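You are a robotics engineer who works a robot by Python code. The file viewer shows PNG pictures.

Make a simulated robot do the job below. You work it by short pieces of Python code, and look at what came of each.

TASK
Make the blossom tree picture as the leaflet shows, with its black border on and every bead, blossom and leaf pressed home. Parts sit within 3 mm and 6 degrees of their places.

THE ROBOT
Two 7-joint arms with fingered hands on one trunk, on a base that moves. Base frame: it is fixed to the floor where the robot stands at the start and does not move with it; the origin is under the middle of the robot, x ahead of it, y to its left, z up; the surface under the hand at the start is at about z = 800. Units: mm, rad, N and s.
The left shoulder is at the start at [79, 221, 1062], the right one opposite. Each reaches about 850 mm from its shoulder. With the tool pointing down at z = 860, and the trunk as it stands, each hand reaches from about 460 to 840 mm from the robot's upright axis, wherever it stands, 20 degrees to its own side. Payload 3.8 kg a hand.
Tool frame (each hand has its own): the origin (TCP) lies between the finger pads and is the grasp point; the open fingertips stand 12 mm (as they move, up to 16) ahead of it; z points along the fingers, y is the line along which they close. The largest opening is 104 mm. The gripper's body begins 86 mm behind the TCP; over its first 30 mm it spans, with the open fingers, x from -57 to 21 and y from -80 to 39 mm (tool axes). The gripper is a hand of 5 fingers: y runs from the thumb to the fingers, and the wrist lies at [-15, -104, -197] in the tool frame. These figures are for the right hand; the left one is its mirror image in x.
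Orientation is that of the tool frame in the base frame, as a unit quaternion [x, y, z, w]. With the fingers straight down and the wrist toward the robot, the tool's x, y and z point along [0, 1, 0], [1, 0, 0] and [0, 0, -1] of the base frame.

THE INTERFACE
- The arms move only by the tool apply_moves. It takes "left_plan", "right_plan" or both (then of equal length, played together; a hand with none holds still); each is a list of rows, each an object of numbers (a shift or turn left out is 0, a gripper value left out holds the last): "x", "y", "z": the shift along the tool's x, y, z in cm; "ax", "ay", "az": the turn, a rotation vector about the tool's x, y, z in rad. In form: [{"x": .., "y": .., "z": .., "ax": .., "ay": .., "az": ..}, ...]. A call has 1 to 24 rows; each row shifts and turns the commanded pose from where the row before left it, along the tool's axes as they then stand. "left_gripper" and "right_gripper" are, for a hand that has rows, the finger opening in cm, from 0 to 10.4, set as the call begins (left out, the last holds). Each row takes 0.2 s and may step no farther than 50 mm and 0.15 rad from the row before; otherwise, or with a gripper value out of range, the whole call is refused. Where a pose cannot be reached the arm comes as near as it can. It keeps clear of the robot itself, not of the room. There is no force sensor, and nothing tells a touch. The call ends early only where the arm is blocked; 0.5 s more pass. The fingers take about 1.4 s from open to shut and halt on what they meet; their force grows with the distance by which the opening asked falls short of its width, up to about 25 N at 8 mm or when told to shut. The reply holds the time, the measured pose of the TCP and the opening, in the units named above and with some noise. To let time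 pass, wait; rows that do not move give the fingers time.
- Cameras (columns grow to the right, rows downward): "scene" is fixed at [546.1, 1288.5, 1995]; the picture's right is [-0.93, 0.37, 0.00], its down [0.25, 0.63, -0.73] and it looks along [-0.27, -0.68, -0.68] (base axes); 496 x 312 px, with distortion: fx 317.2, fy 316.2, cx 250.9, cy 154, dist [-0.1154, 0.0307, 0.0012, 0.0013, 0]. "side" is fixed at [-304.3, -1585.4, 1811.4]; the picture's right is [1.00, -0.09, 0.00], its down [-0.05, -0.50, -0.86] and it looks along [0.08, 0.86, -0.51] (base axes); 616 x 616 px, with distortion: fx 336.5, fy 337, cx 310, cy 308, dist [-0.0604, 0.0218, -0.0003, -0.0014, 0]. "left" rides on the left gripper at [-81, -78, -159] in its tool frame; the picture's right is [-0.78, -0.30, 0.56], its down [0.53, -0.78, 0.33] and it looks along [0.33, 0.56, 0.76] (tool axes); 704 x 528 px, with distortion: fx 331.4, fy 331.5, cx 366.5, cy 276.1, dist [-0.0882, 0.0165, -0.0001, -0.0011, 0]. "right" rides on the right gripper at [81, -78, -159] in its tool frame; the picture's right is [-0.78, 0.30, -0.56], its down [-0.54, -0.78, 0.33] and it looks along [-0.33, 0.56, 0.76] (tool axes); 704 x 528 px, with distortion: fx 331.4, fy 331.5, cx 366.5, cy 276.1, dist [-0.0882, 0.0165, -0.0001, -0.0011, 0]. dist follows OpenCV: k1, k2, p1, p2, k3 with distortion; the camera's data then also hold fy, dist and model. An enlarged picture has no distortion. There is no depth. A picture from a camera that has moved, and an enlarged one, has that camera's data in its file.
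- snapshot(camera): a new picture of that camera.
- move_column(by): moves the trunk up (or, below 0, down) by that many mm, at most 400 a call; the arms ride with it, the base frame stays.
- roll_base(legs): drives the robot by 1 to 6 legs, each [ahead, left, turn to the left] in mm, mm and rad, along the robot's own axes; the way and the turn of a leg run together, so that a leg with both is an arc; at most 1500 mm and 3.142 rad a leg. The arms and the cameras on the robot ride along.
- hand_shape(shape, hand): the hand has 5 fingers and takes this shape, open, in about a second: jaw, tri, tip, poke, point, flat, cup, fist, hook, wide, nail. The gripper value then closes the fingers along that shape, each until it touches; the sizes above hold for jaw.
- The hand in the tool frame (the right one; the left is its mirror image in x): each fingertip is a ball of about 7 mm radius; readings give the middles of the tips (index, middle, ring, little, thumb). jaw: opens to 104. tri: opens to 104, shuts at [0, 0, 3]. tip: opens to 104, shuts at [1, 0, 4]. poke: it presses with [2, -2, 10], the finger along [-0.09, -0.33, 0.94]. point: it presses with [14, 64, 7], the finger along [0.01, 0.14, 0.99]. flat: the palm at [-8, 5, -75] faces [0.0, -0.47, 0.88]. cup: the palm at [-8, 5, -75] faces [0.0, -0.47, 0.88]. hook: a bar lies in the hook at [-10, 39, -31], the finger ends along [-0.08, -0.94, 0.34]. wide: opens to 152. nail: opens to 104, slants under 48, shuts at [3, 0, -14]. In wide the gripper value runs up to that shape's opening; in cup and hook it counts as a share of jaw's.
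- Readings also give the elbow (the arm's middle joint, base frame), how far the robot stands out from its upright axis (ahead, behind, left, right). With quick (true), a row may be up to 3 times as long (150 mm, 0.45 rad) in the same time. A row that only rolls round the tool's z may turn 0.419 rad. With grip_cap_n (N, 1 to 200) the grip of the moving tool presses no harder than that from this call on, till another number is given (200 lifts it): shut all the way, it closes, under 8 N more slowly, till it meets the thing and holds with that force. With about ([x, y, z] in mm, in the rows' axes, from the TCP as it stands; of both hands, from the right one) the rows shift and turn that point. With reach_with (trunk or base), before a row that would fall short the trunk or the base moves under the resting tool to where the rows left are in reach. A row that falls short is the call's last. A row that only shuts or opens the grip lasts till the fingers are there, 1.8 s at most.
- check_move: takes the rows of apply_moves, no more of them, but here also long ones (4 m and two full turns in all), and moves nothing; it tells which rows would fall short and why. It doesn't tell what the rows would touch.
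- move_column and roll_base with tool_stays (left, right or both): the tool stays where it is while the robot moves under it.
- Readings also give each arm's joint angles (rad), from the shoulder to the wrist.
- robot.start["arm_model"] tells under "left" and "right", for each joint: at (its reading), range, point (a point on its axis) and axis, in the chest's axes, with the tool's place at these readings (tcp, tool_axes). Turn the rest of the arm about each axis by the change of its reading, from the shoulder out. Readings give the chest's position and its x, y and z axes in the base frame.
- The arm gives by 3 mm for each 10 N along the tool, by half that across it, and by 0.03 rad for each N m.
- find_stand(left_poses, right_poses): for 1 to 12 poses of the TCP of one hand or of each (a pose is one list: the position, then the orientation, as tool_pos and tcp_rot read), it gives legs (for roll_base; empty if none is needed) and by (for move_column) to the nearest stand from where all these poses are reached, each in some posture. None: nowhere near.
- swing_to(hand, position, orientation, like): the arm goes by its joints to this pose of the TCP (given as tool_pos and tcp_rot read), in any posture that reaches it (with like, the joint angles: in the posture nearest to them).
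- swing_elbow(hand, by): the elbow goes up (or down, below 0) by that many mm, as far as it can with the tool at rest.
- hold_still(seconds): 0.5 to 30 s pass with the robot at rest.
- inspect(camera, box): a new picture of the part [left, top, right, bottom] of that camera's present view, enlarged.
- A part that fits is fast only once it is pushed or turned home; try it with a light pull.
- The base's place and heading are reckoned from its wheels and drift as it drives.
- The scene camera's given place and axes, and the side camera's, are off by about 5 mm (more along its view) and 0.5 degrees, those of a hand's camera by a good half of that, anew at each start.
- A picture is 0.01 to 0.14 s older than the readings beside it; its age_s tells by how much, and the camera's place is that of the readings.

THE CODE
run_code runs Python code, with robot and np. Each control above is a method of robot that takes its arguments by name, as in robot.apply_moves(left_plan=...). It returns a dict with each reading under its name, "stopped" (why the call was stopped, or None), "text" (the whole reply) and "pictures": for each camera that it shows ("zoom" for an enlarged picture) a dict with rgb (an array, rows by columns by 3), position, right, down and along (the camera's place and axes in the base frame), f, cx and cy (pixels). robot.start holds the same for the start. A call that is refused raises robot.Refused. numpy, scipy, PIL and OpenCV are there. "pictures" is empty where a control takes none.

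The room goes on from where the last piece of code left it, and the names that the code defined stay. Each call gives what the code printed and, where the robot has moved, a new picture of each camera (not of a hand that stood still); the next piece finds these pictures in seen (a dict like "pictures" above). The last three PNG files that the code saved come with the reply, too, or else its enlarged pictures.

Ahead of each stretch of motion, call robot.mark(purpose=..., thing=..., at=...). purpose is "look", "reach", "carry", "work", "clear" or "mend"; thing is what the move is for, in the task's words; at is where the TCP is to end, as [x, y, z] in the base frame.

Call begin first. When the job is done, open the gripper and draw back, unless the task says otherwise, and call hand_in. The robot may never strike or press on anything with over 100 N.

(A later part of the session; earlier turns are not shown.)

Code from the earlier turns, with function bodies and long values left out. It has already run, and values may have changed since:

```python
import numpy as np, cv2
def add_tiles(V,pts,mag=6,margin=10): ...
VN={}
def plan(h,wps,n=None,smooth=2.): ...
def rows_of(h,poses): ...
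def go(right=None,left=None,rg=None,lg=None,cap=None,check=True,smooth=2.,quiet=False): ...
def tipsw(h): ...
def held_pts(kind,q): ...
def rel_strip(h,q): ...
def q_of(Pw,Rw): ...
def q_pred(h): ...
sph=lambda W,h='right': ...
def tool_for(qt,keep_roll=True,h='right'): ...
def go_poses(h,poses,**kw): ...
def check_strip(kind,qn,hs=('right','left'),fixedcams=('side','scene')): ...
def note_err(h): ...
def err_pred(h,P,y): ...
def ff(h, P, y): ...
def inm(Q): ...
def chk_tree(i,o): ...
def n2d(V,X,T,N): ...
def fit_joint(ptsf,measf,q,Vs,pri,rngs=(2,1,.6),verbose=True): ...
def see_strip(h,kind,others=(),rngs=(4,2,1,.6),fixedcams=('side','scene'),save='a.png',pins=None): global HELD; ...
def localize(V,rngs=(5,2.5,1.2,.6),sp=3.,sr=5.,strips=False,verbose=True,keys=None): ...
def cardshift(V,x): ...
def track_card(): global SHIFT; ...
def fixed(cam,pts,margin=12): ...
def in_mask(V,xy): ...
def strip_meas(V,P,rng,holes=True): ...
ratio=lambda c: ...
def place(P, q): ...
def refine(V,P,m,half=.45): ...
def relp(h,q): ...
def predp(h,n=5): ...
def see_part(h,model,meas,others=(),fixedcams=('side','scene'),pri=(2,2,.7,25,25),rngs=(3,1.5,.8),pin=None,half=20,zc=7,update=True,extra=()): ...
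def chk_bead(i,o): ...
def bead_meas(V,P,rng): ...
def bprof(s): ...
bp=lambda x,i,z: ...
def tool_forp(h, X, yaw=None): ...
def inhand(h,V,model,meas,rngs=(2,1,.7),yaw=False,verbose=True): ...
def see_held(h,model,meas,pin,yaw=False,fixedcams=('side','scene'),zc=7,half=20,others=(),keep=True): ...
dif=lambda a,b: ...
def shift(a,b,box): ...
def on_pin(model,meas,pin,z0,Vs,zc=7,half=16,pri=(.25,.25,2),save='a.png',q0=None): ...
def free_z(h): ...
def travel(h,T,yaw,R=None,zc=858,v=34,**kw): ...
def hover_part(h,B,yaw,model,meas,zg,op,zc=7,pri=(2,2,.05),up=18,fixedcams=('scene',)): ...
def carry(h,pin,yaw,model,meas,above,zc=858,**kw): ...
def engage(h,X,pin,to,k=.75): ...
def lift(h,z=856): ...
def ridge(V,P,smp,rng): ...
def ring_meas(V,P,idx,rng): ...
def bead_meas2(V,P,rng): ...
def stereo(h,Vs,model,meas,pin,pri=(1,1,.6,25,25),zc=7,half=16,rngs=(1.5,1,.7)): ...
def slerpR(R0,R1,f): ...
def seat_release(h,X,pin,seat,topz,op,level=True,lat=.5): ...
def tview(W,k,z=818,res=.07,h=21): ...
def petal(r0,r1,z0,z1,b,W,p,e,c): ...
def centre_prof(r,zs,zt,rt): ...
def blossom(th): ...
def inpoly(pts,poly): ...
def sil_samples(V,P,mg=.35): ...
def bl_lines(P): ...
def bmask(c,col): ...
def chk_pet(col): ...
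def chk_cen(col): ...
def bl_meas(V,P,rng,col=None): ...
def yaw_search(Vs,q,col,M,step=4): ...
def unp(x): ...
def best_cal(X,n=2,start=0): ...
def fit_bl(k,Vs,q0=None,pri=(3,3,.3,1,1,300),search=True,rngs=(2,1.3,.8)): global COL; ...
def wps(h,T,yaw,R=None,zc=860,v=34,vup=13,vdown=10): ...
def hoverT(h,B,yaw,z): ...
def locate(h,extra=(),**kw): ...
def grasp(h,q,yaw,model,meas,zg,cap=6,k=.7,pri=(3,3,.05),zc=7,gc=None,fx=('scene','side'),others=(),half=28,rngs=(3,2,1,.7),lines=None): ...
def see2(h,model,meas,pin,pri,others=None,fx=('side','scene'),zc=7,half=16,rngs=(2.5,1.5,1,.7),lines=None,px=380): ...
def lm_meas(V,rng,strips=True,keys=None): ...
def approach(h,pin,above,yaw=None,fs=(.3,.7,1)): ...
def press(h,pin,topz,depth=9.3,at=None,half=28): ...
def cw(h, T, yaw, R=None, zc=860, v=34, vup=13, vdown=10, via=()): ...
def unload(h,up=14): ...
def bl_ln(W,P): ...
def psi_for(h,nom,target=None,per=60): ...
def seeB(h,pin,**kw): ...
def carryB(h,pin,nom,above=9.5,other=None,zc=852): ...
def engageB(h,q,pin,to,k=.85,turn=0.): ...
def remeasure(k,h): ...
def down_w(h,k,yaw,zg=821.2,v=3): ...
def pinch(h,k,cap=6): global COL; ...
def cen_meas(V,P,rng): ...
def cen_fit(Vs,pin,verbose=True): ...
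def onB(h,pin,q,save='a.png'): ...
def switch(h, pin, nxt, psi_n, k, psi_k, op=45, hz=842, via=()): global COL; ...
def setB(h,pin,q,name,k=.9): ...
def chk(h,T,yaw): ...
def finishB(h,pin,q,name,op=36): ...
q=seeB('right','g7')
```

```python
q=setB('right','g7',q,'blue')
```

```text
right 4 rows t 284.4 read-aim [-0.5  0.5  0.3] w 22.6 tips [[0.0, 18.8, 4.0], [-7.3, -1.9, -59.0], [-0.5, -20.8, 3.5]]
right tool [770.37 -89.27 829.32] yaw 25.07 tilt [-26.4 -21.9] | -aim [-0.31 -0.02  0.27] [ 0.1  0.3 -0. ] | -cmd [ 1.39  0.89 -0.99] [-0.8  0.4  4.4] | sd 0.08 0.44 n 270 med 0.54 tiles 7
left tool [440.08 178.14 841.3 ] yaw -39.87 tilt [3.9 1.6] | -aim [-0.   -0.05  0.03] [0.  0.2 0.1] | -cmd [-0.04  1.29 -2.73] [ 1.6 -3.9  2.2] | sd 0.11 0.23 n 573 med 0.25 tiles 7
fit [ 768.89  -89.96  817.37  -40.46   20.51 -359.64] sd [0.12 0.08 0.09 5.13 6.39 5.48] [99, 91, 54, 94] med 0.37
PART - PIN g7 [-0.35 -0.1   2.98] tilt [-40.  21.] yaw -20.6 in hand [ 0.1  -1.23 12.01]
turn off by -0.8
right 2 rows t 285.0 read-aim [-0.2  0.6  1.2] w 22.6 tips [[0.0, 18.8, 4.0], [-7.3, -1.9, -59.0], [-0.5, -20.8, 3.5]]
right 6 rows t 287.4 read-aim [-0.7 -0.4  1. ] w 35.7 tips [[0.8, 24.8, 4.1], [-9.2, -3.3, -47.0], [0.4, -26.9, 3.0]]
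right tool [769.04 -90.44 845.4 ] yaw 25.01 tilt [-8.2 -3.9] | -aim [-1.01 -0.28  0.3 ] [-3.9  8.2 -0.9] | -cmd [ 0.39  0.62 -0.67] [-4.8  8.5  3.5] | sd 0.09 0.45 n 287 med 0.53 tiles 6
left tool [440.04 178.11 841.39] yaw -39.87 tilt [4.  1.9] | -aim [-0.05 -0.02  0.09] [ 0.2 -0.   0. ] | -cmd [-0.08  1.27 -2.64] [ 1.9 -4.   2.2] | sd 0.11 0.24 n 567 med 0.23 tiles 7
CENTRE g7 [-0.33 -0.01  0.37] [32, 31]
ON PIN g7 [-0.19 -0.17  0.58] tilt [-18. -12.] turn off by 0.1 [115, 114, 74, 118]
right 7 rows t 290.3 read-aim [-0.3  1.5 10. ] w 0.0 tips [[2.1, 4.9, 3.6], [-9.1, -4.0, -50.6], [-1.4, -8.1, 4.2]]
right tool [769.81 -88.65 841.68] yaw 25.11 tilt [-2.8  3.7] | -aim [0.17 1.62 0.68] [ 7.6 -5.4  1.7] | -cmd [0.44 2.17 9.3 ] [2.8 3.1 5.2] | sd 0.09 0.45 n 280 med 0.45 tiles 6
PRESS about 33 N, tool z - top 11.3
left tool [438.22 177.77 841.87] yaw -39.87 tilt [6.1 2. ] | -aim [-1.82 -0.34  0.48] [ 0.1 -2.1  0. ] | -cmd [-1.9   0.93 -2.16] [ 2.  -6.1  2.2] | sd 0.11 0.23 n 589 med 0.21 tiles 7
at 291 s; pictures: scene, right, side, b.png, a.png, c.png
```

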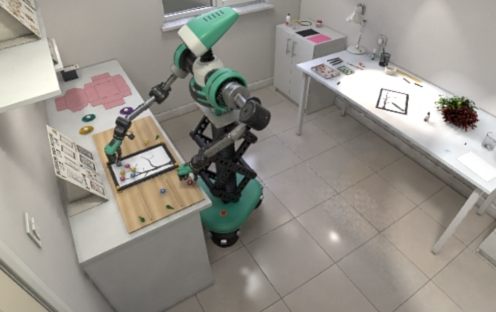

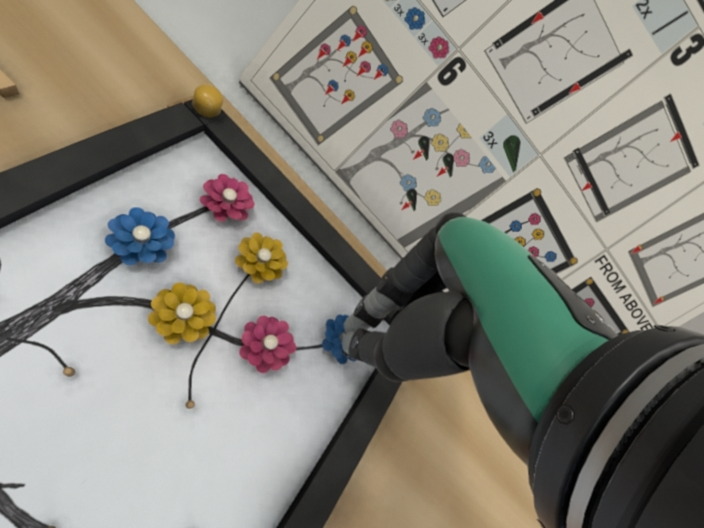

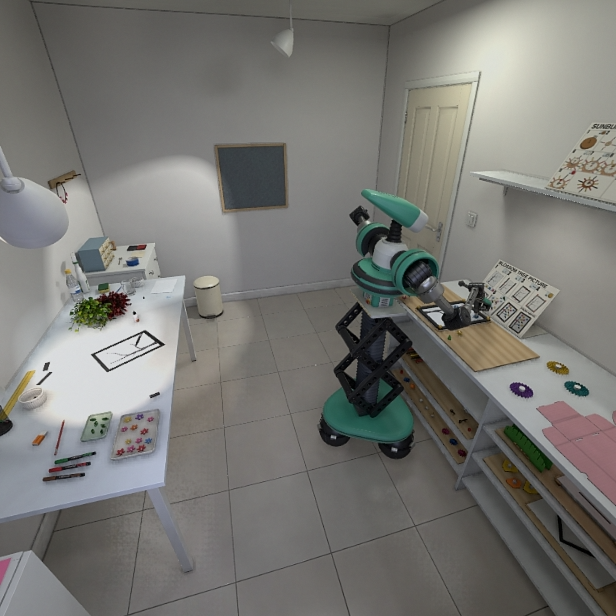

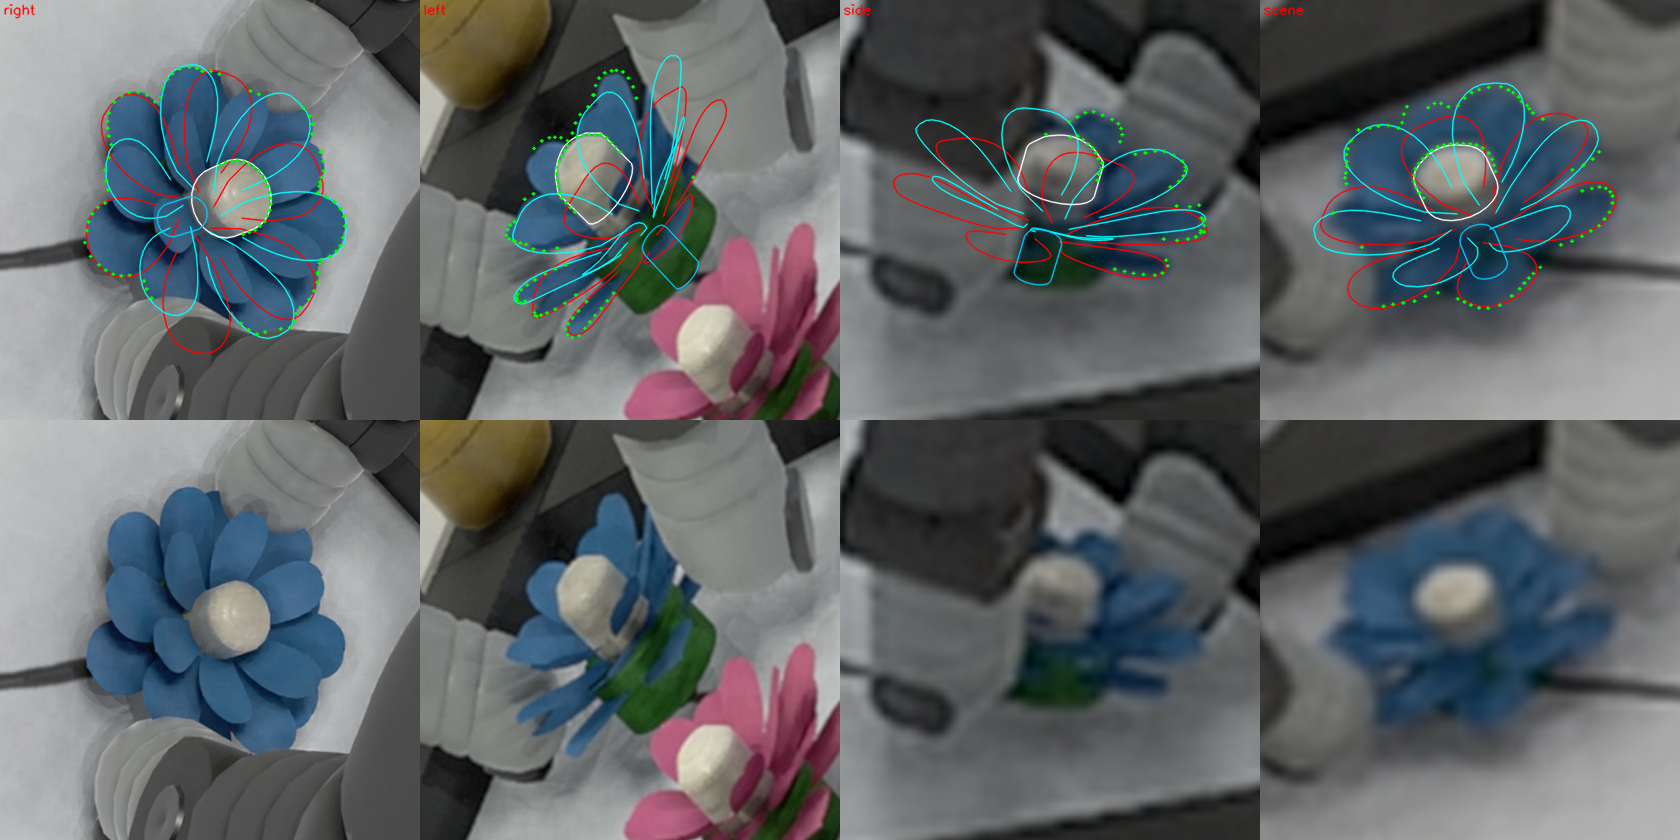

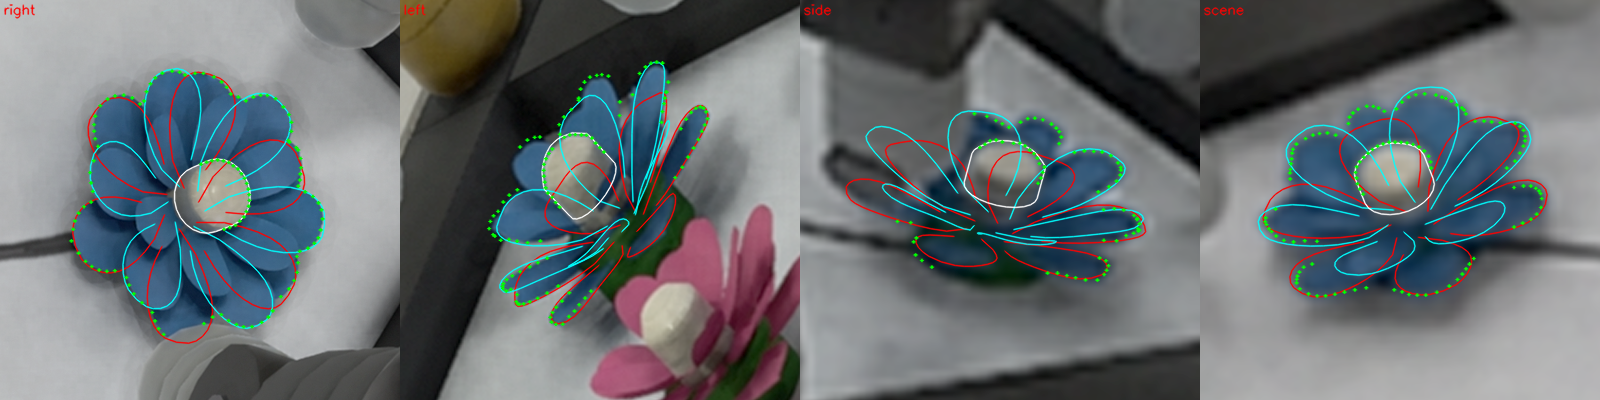

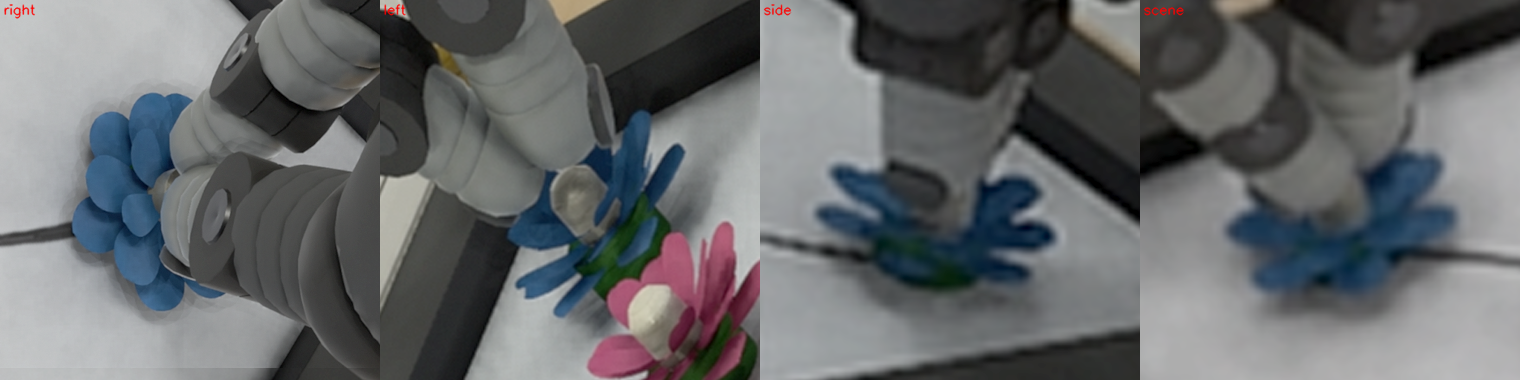

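```python
q=switch('right','g7','yR2',48,'pL2',-40,op=44)
```

```text
fit [438.89 176.93 808.4    0.12   0.01 198.48] sd [0.12 0.12 0.14 0.99 0.99 5.11] [112, 110, 110] med 0.33
pL2 changed [  0.15   0.21 -63.8 ]
right 2 rows t 291.5 read-aim [ 0.7 -0.2 -1.2] w 0.0 tips [[2.6, 2.1, 3.1], [-9.0, -3.7, -50.9], [-2.2, -7.6, 3.7]]
left 1 rows t 296.1 read-aim [ 0.3 -2.5  0.6] w 24.7 elbow [155.2, 365.0, 1253.0] tips [[-0.5, 19.9, 3.5], [8.0, -3.6, -53.4], [-0.1, -21.2, 2.9]]
left tool [438.75 176.16 820.92] yaw -39.96 tilt [-0.9 -6.9] | -aim [-1.09 -1.13 -0.28] [-6.9  0.9  0.7] | -cmd [-1.1   0.18 -2.92] [-5.  -3.   2.9] | sd 0.10 0.24 n 659 med 0.24 tiles 5
right tool [ 604.66 -228.4   843.26] yaw 48.00 tilt [-2.6 -2.3] | -aim [-0.16 -0.53  1.26] [-2.3  2.6 -0. ] | -cmd [0.17 0.49 0.42] [-2.3  2.6 -0. ] | sd 0.08 0.23 n 662 med 0.23 tiles 7
fit [438.76 177.02 808.63  11.38  15.76 212.28] sd [0.18 0.14 0.18 8.84 8.18 7.15] [105, 0, 74, 55] med 0.35
IN HAND [ 0.67 -0.63 12.29] moved [-0.14  0.09  0.24 11.26 15.75 13.8 ]
right tool [ 604.7  -228.4   843.24] yaw 48.01 tilt [-2.7 -2.2] | -aim [ 0.04  0.01 -0.02] [0.  0.1 0.2] | -cmd [0.21 0.5  0.4 ] [-2.2  2.7  0.1] | sd 0.08 0.22 n 660 med 0.22 tiles 8
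left tool [438.64 176.11 820.98] yaw -39.93 tilt [-0.9 -6.7] | -aim [-0.18 -0.08  0.05] [ 0.2 -0.1  0.6] | -cmd [-1.21  0.12 -2.86] [-4.8 -3.   3.3] | sd 0.09 0.23 n 646 med 0.21 tiles 5
CENTRE g7 [0.07 0.01 0.41] [34, 32]
ON PIN g7 [ 0.19 -0.1   0.59] tilt [-10. -11.] turn off by 1.4 [126, 113, 45, 119]
at 296 s; pictures: scene, right, left, side, b.png, a.png
```

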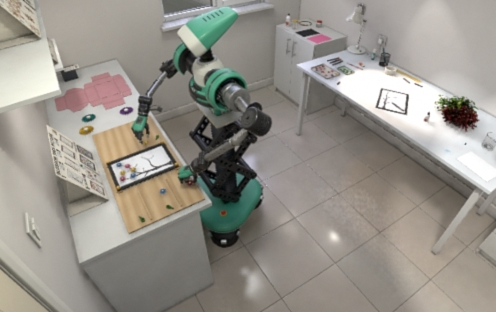

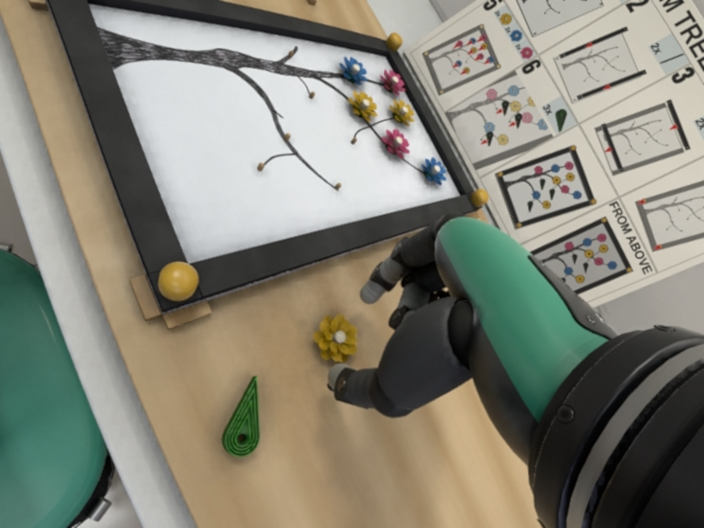

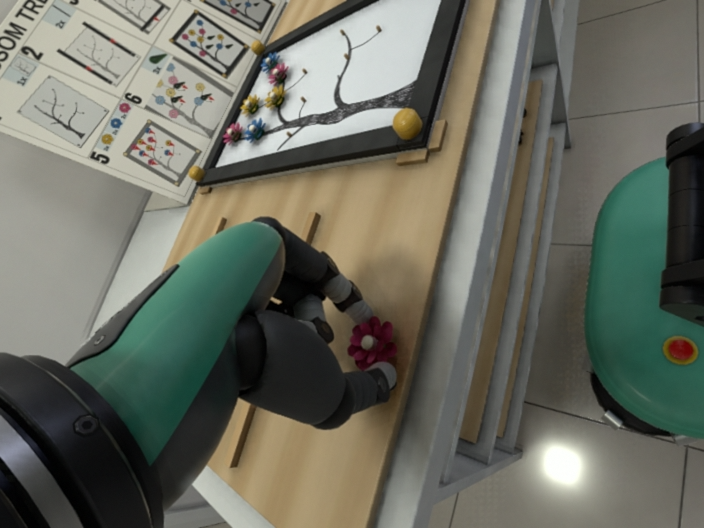

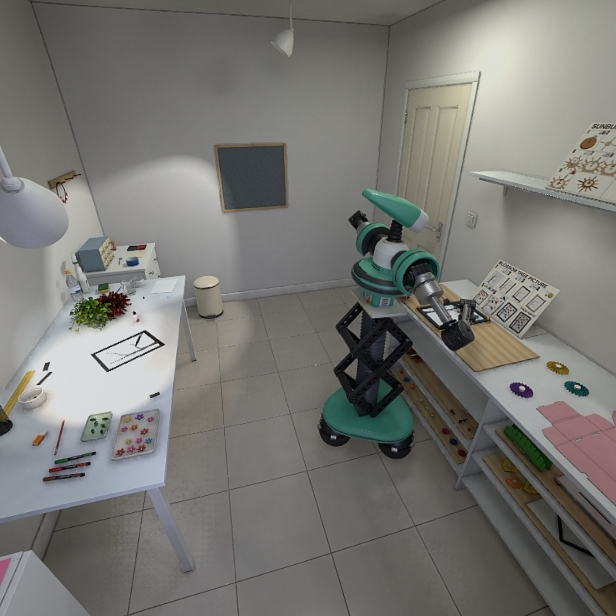

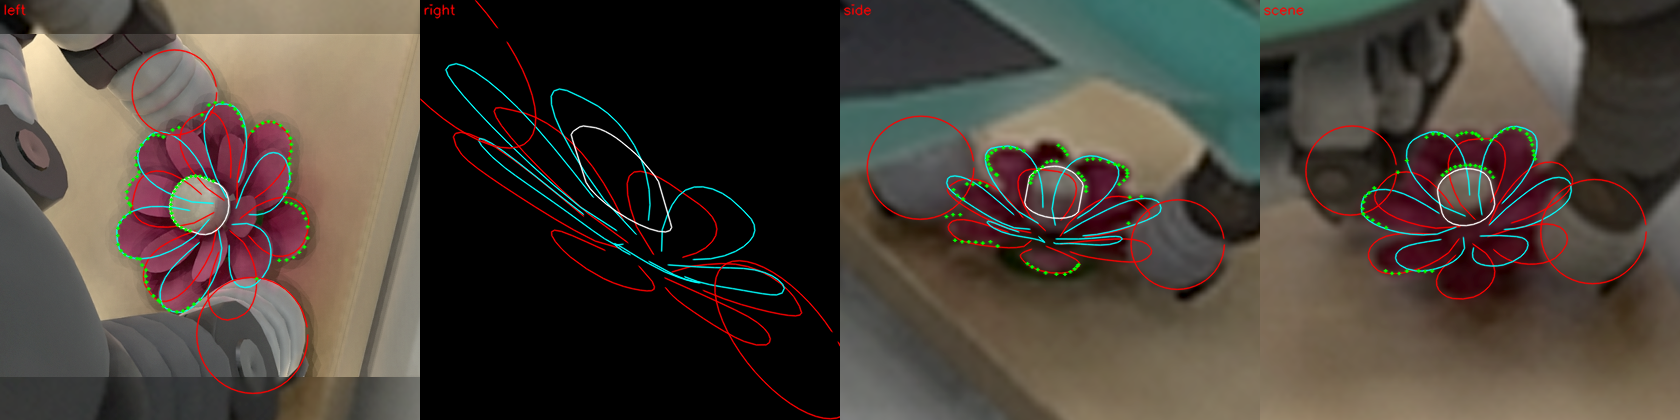

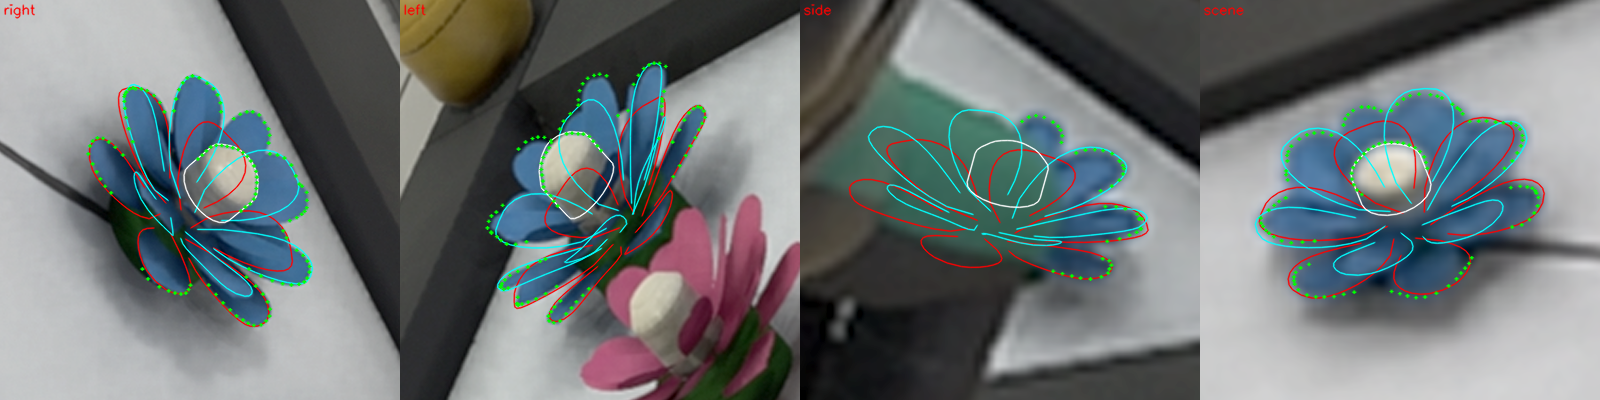

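```python
carryB('left','g3',-12)
q=seeB('left','g3');note_err('left')
```

```text
psi -11.917041455094491
left 15 rows t 299.6 read-aim [ 1.  -1.2 -2.2] w 24.8 elbow [248.2, 230.2, 989.7] tips [[-0.5, 19.9, 3.5], [8.6, -2.2, -57.5], [-0.1, -21.2, 2.9]]
left tool [638.18  26.01 835.81] yaw -12.04 tilt [ 18.3 -11.2] | -aim [ 0.14 -0.6  -0.39] [-1.9  3.3 -2.2] | -cmd [ 0.07 -0.62 -1.84] [-1.9  3.3 -2.2] | sd 0.06 0.28 n 491 med 0.31 tiles 8
right tool [ 604.72 -228.48  843.26] yaw 48.00 tilt [-2.8 -2.3] | -aim [ 0.01 -0.09  0.02] [-0.   0.1 -0.1] | -cmd [0.22 0.41 0.42] [-2.3  2.8  0.1] | sd 0.08 0.22 n 636 med 0.24 tiles 8
fit [637.56  26.78 823.89  11.21  -5.44 710.66] sd [0.08 0.09 0.08 4.67 5.18 5.38] [109, 97, 45, 75] med 0.44
PART - PIN g3 [-0.26 -0.51  9.49] tilt [11. -5.] yaw 40.7 in hand [ 0.71 -0.99 11.92]
turn off by 0.5
at 300 s; pictures: scene, left, side, b.png
```

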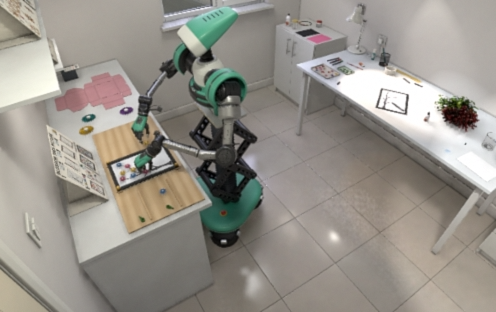

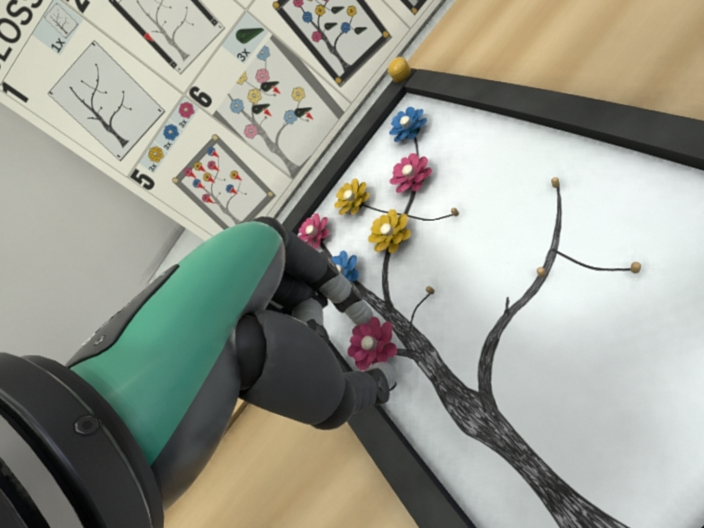

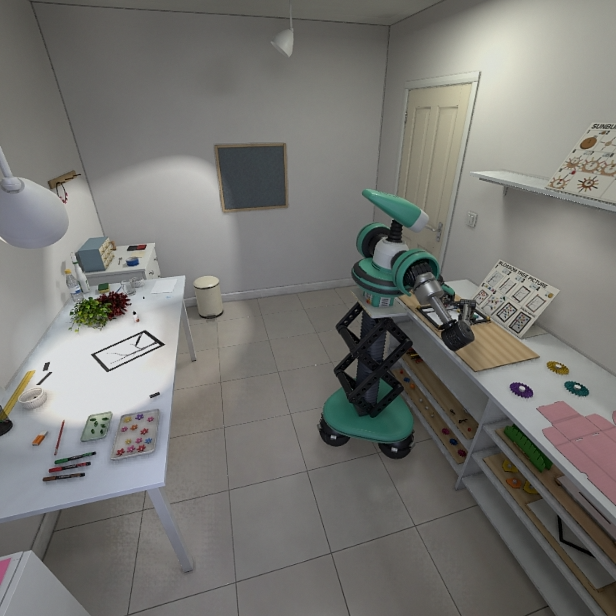

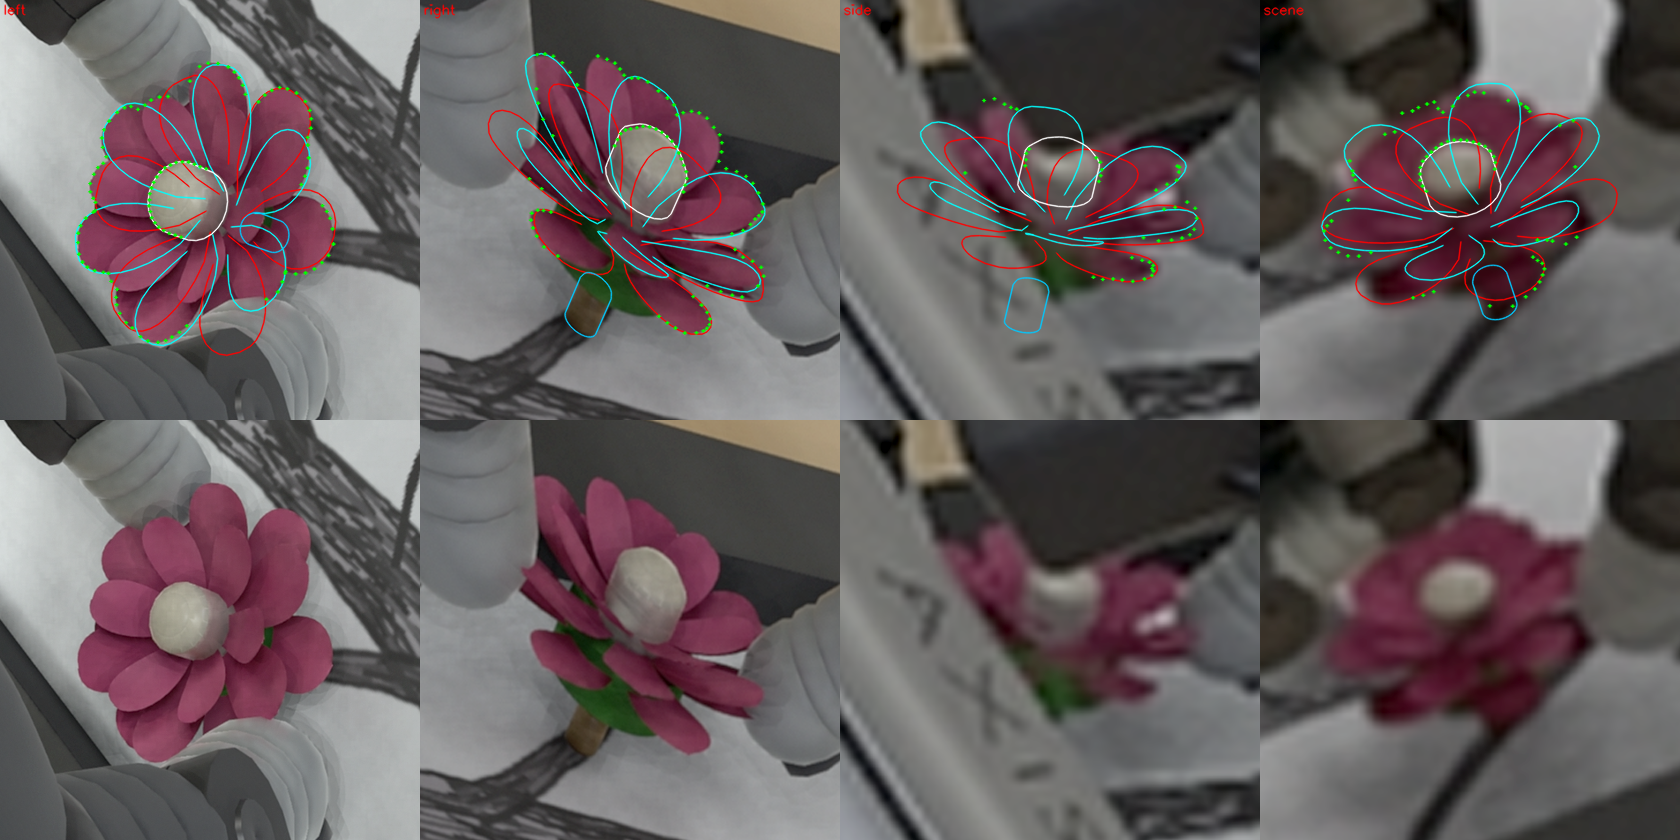

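```python
LH={'A':np.array([697,320,808.4]),'B':np.array([572,285,808.4]),'C':np.array([535,-263,808.4])};LD={'A':-66,'B':137,'C':64}
def leaf_tiles(k): 
    d=np.array([np.cos(np.radians(LD[k])),np.sin(np.radians(LD[k])),0]);return [LH[k]+[0,0,4]+d*s for s in (-8,5,18,30)]
VC1=VN['right'];add_tiles(VC1,leaf_tiles('C'),6,16)
q=setB('left','g3',q,'pink')
```

```text
left 4 rows t 300.7 read-aim [0.  0.5 0.4] w 24.8 tips [[-0.5, 19.9, 3.5], [8.6, -2.2, -57.5], [-0.1, -21.2, 2.9]]
left tool [638.2   26.98 828.75] yaw -12.03 tilt [ 18.  -11.2] | -aim [-0.2   0.51 -0.19] [-0.1  0.3  0.1] | -cmd [-0.17 -0.12 -2.01] [-1.9  3.6 -2.1] | sd 0.05 0.27 n 490 med 0.37 tiles 8
right tool [ 604.75 -228.5   843.27] yaw 48.00 tilt [-2.7 -2.4] | -aim [ 0.04 -0.01  0.01] [-0.1 -0.1 -0. ] | -cmd [0.26 0.4  0.43] [-2.4  2.7  0. ] | sd 0.08 0.23 n 621 med 0.24 tiles 8
fit [637.5   27.77 816.92  17.27   0.57 714.28] sd [0.08 0.09 0.08 4.59 5.13 5.2 ] [108, 98, 69, 77] med 0.35
PART - PIN g3 [-0.32  0.48  2.52] tilt [17.  1.] yaw 40.9 in hand [ 0.71 -1.08 11.84]
turn off by 0.7
left 2 rows t 301.6 read-aim [ 1.3 -0.4  1.3] w 24.8 tips [[-0.5, 19.9, 3.5], [8.6, -2.2, -57.5], [-0.1, -21.2, 2.9]]
left 6 rows t 304.1 read-aim [ 1.4 -1.6  1.7] w 34.7 tips [[0.1, 25.7, 3.9], [8.8, -4.1, -48.0], [0.0, -25.9, 3.1]]
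left tool [638.86  26.34 845.35] yaw -11.99 tilt [ 8.5 -1.3] | -aim [ 0.18 -1.17  0.25] [-1.3 -8.5  0.7] | -cmd [ 0.07 -1.27 -1.74] [-3.  -4.9 -1.3] | sd 0.06 0.29 n 504 med 0.32 tiles 8
right tool [ 604.74 -228.42  843.25] yaw 48.01 tilt [-2.8 -2.2] | -aim [-0.01  0.07 -0.02] [0.2 0.  0.1] | -cmd [0.24 0.47 0.41] [-2.2  2.8  0.1] | sd 0.08 0.23 n 618 med 0.23 tiles 8
CENTRE g3 [-0.13 -0.43  0.44] [32, 33]
ON PIN g3 [-0.26 -0.14  0.6 ] tilt [21.  6.] turn off by 0.2 [109, 120, 65, 110]
left 7 rows t 307.0 read-aim [ 1.  -1.9 10. ] w 0.2 tips [[-2.2, 3.2, 3.1], [9.5, -4.7, -53.3], [0.9, -6.7, 3.0]]
left tool [639.39  26.2  841.6 ] yaw -12.06 tilt [15.9 -6. ] | -aim [ 0.63 -0.84  0.6 ] [-4.7 -7.4 -1.4] | -cmd [ 0.77 -2.15  8.16] [ -7.7 -12.2  -2.7] | sd 0.07 0.36 n 456 med 0.52 tiles 8
PRESS about 33 N, tool z - top 11.2
right tool [ 603.09 -229.08  843.9 ] yaw 48.01 tilt [-1. -1.] | -aim [-1.65 -0.65  0.65] [ 1.2 -1.8  0.1] | -cmd [-1.41 -0.18  1.06] [-1.   1.   0.2] | sd 0.09 0.23 n 625 med 0.22 tiles 8
at 309 s; pictures: scene, left, side, b.png, a.png, c.png
```

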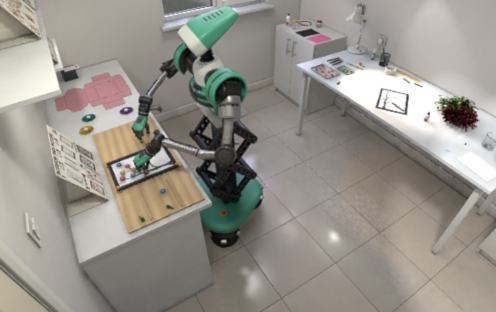

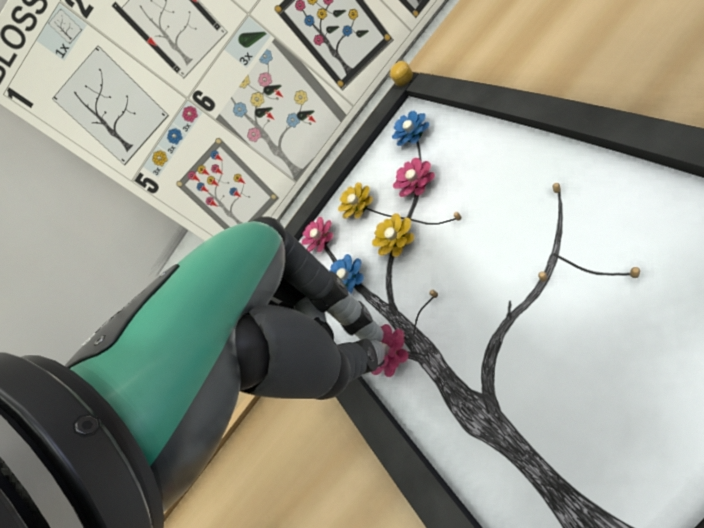

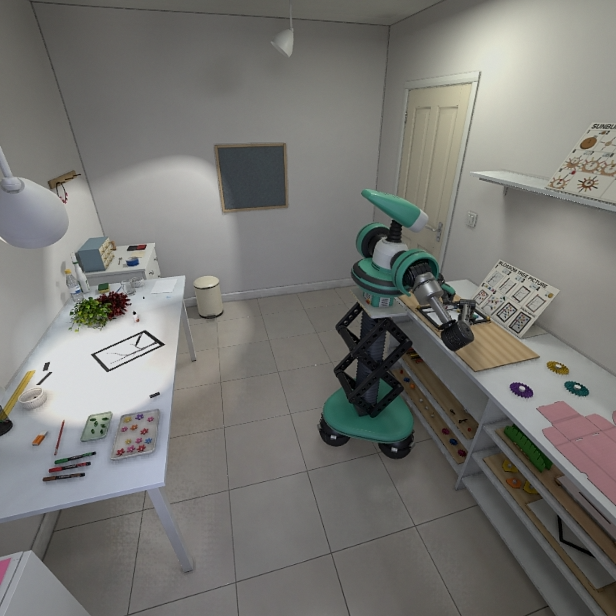

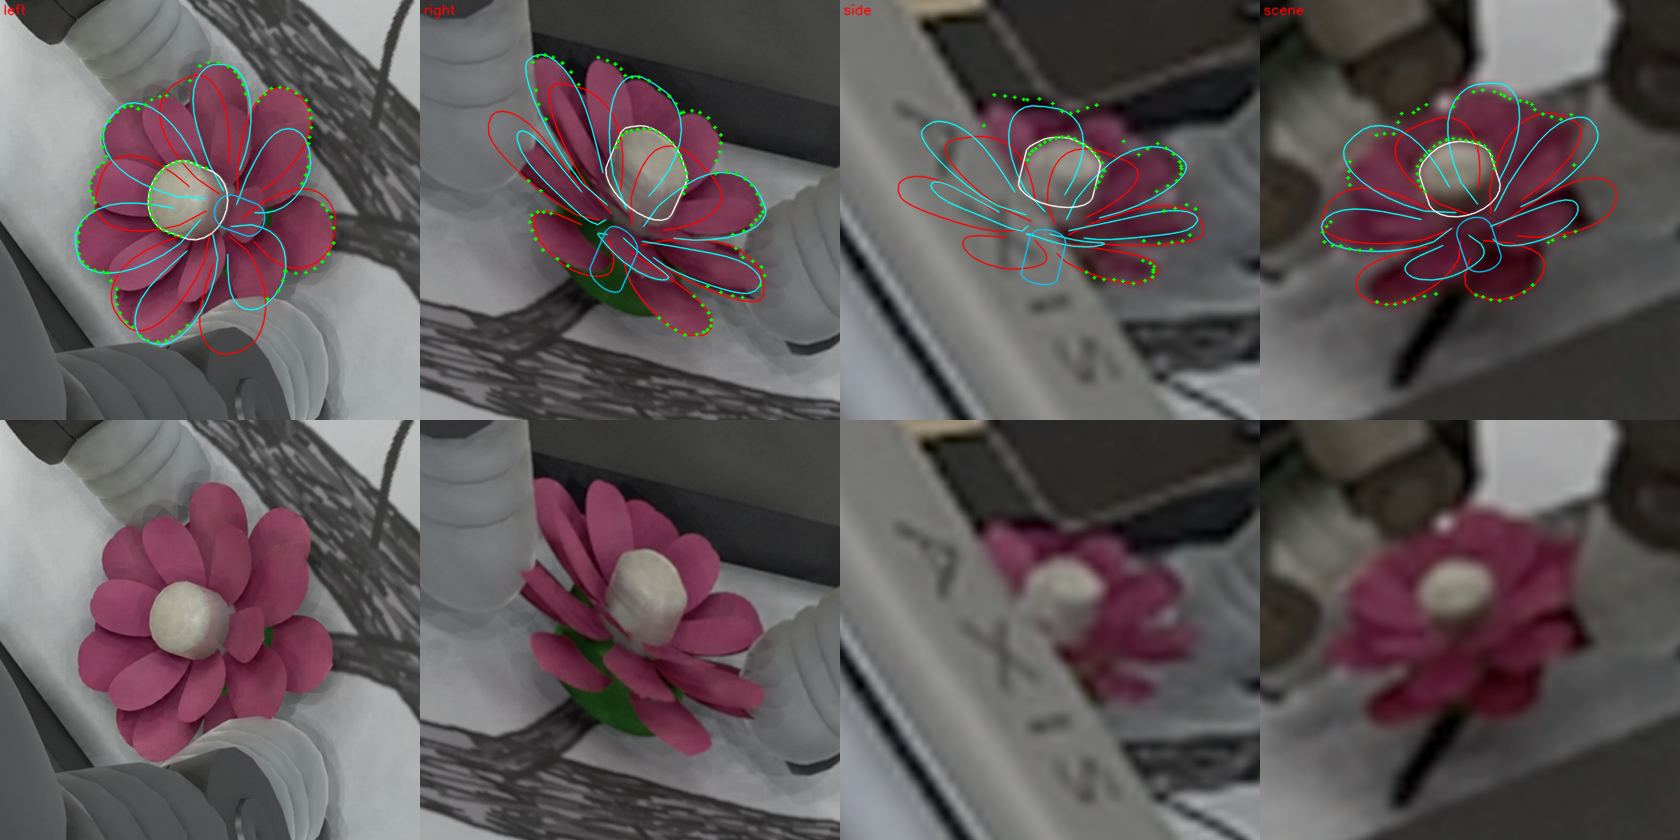

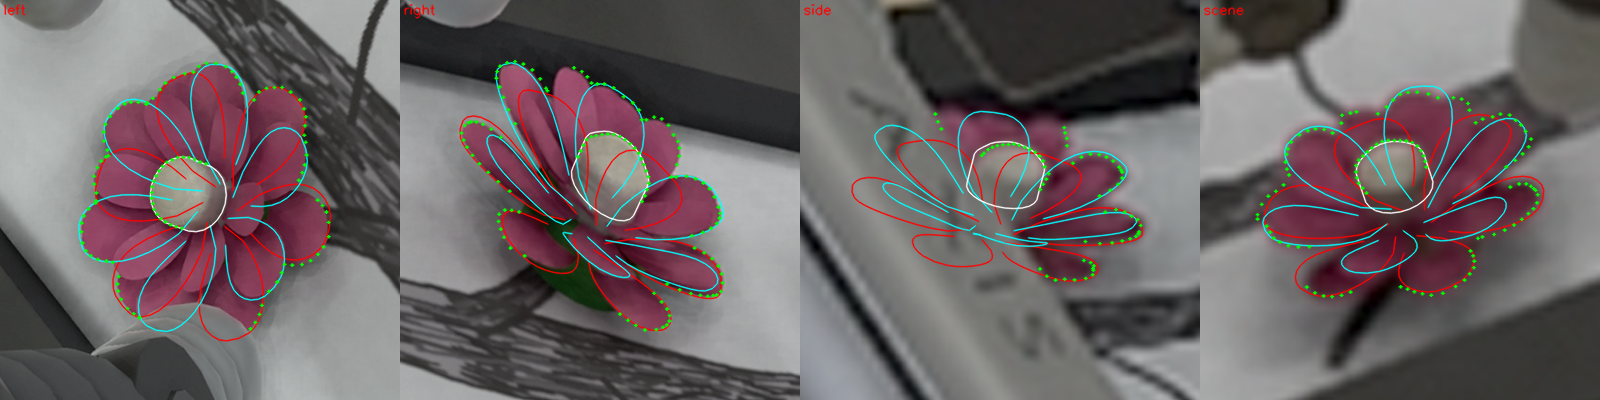

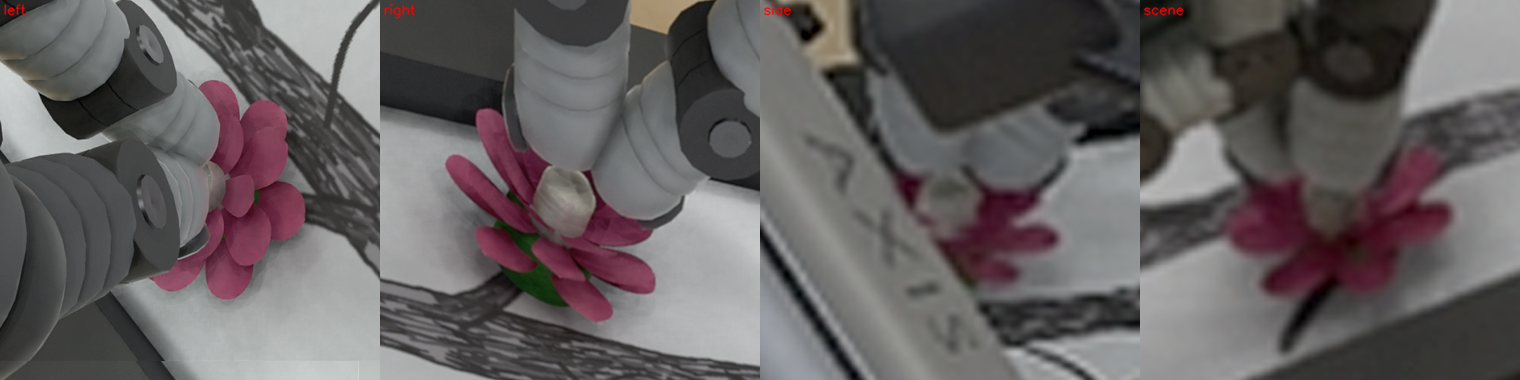

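```python
q=switch('left','g3','bL2',-52,'yR2',48,op=44)
VC2=VN['right'];add_tiles(VC2,leaf_tiles('C'),6,16)
```

```text
fit [  603.35  -228.     808.46     0.15    -0.06 -1435.9 ] sd [0.12 0.07 0.17 0.99 0.99 5.03] [118, 100, 0] med 0.32
yR2 changed [-0.49  0.06 14.12]
left 2 rows t 310.3 read-aim [0.1 2.1 0.5] w 0.2 tips [[-2.7, 2.5, 3.9], [8.8, -3.8, -50.9], [3.7, -7.9, 4.1]]
right 1 rows t 314.5 read-aim [1.1 0.6 1.5] w 23.9 elbow [359.0, -583.5, 1058.7] tips [[-0.2, 19.5, 3.7], [-9.5, -4.5, -52.2], [-0.2, -21.0, 3.1]]
right tool [ 604.17 -228.07  821.27] yaw 47.99 tilt [-2.3 -2.3] | -aim [-0.24 -0.14  0.07] [-2.3  2.3 -0.1] | -cmd [-0.06  0.29  0.47] [-4.5  5.1 -0. ] | sd 0.08 0.24 n 556 med 0.18 tiles 7
left tool [579.1  182.28 842.26] yaw -51.72 tilt [ 1.  -4.5] | -aim [-0.37 -0.24  0.26] [-4.5 -1.   4.8] | -cmd [-0.17  0.44 -1.73] [-4.5 -1.   4.9] | sd 0.07 0.20 n 656 med 0.33 tiles 6
fit [  603.15  -228.12   808.53    12.89     2.75 -1448.19] sd [0.18 0.11 0.21 9.91 8.08 7.65] [93, 0, 0, 80] med 0.37
IN HAND [ 0.69 -0.71 12.63] moved [ -0.2   -0.12   0.07  12.74   2.81 -12.29]
left tool [579.18 182.32 842.42] yaw -51.74 tilt [ 0.9 -4.1] | -aim [0.08 0.03 0.17] [ 0.5  0.2 -0.3] | -cmd [-0.08  0.47 -1.57] [-4.  -0.9  4.5] | sd 0.07 0.19 n 661 med 0.39 tiles 7
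right tool [ 604.17 -228.06  821.22] yaw 47.98 tilt [-2.3 -2.2] | -aim [ 0.01 -0.03  0.06] [-0.2  0.1  0.1] | -cmd [-0.06  0.3   0.43] [-4.4  5.  -0.2] | sd 0.08 0.22 n 553 med 0.20 tiles 7
CENTRE g3 [0.05 0.02 0.46] [30, 33]
ON PIN g3 [-0.08  0.31  0.54] tilt [12.  7.] turn off by 0.9 [117, 120, 8, 112]
at 315 s; pictures: scene, right, left, side, b.png, a.png
```

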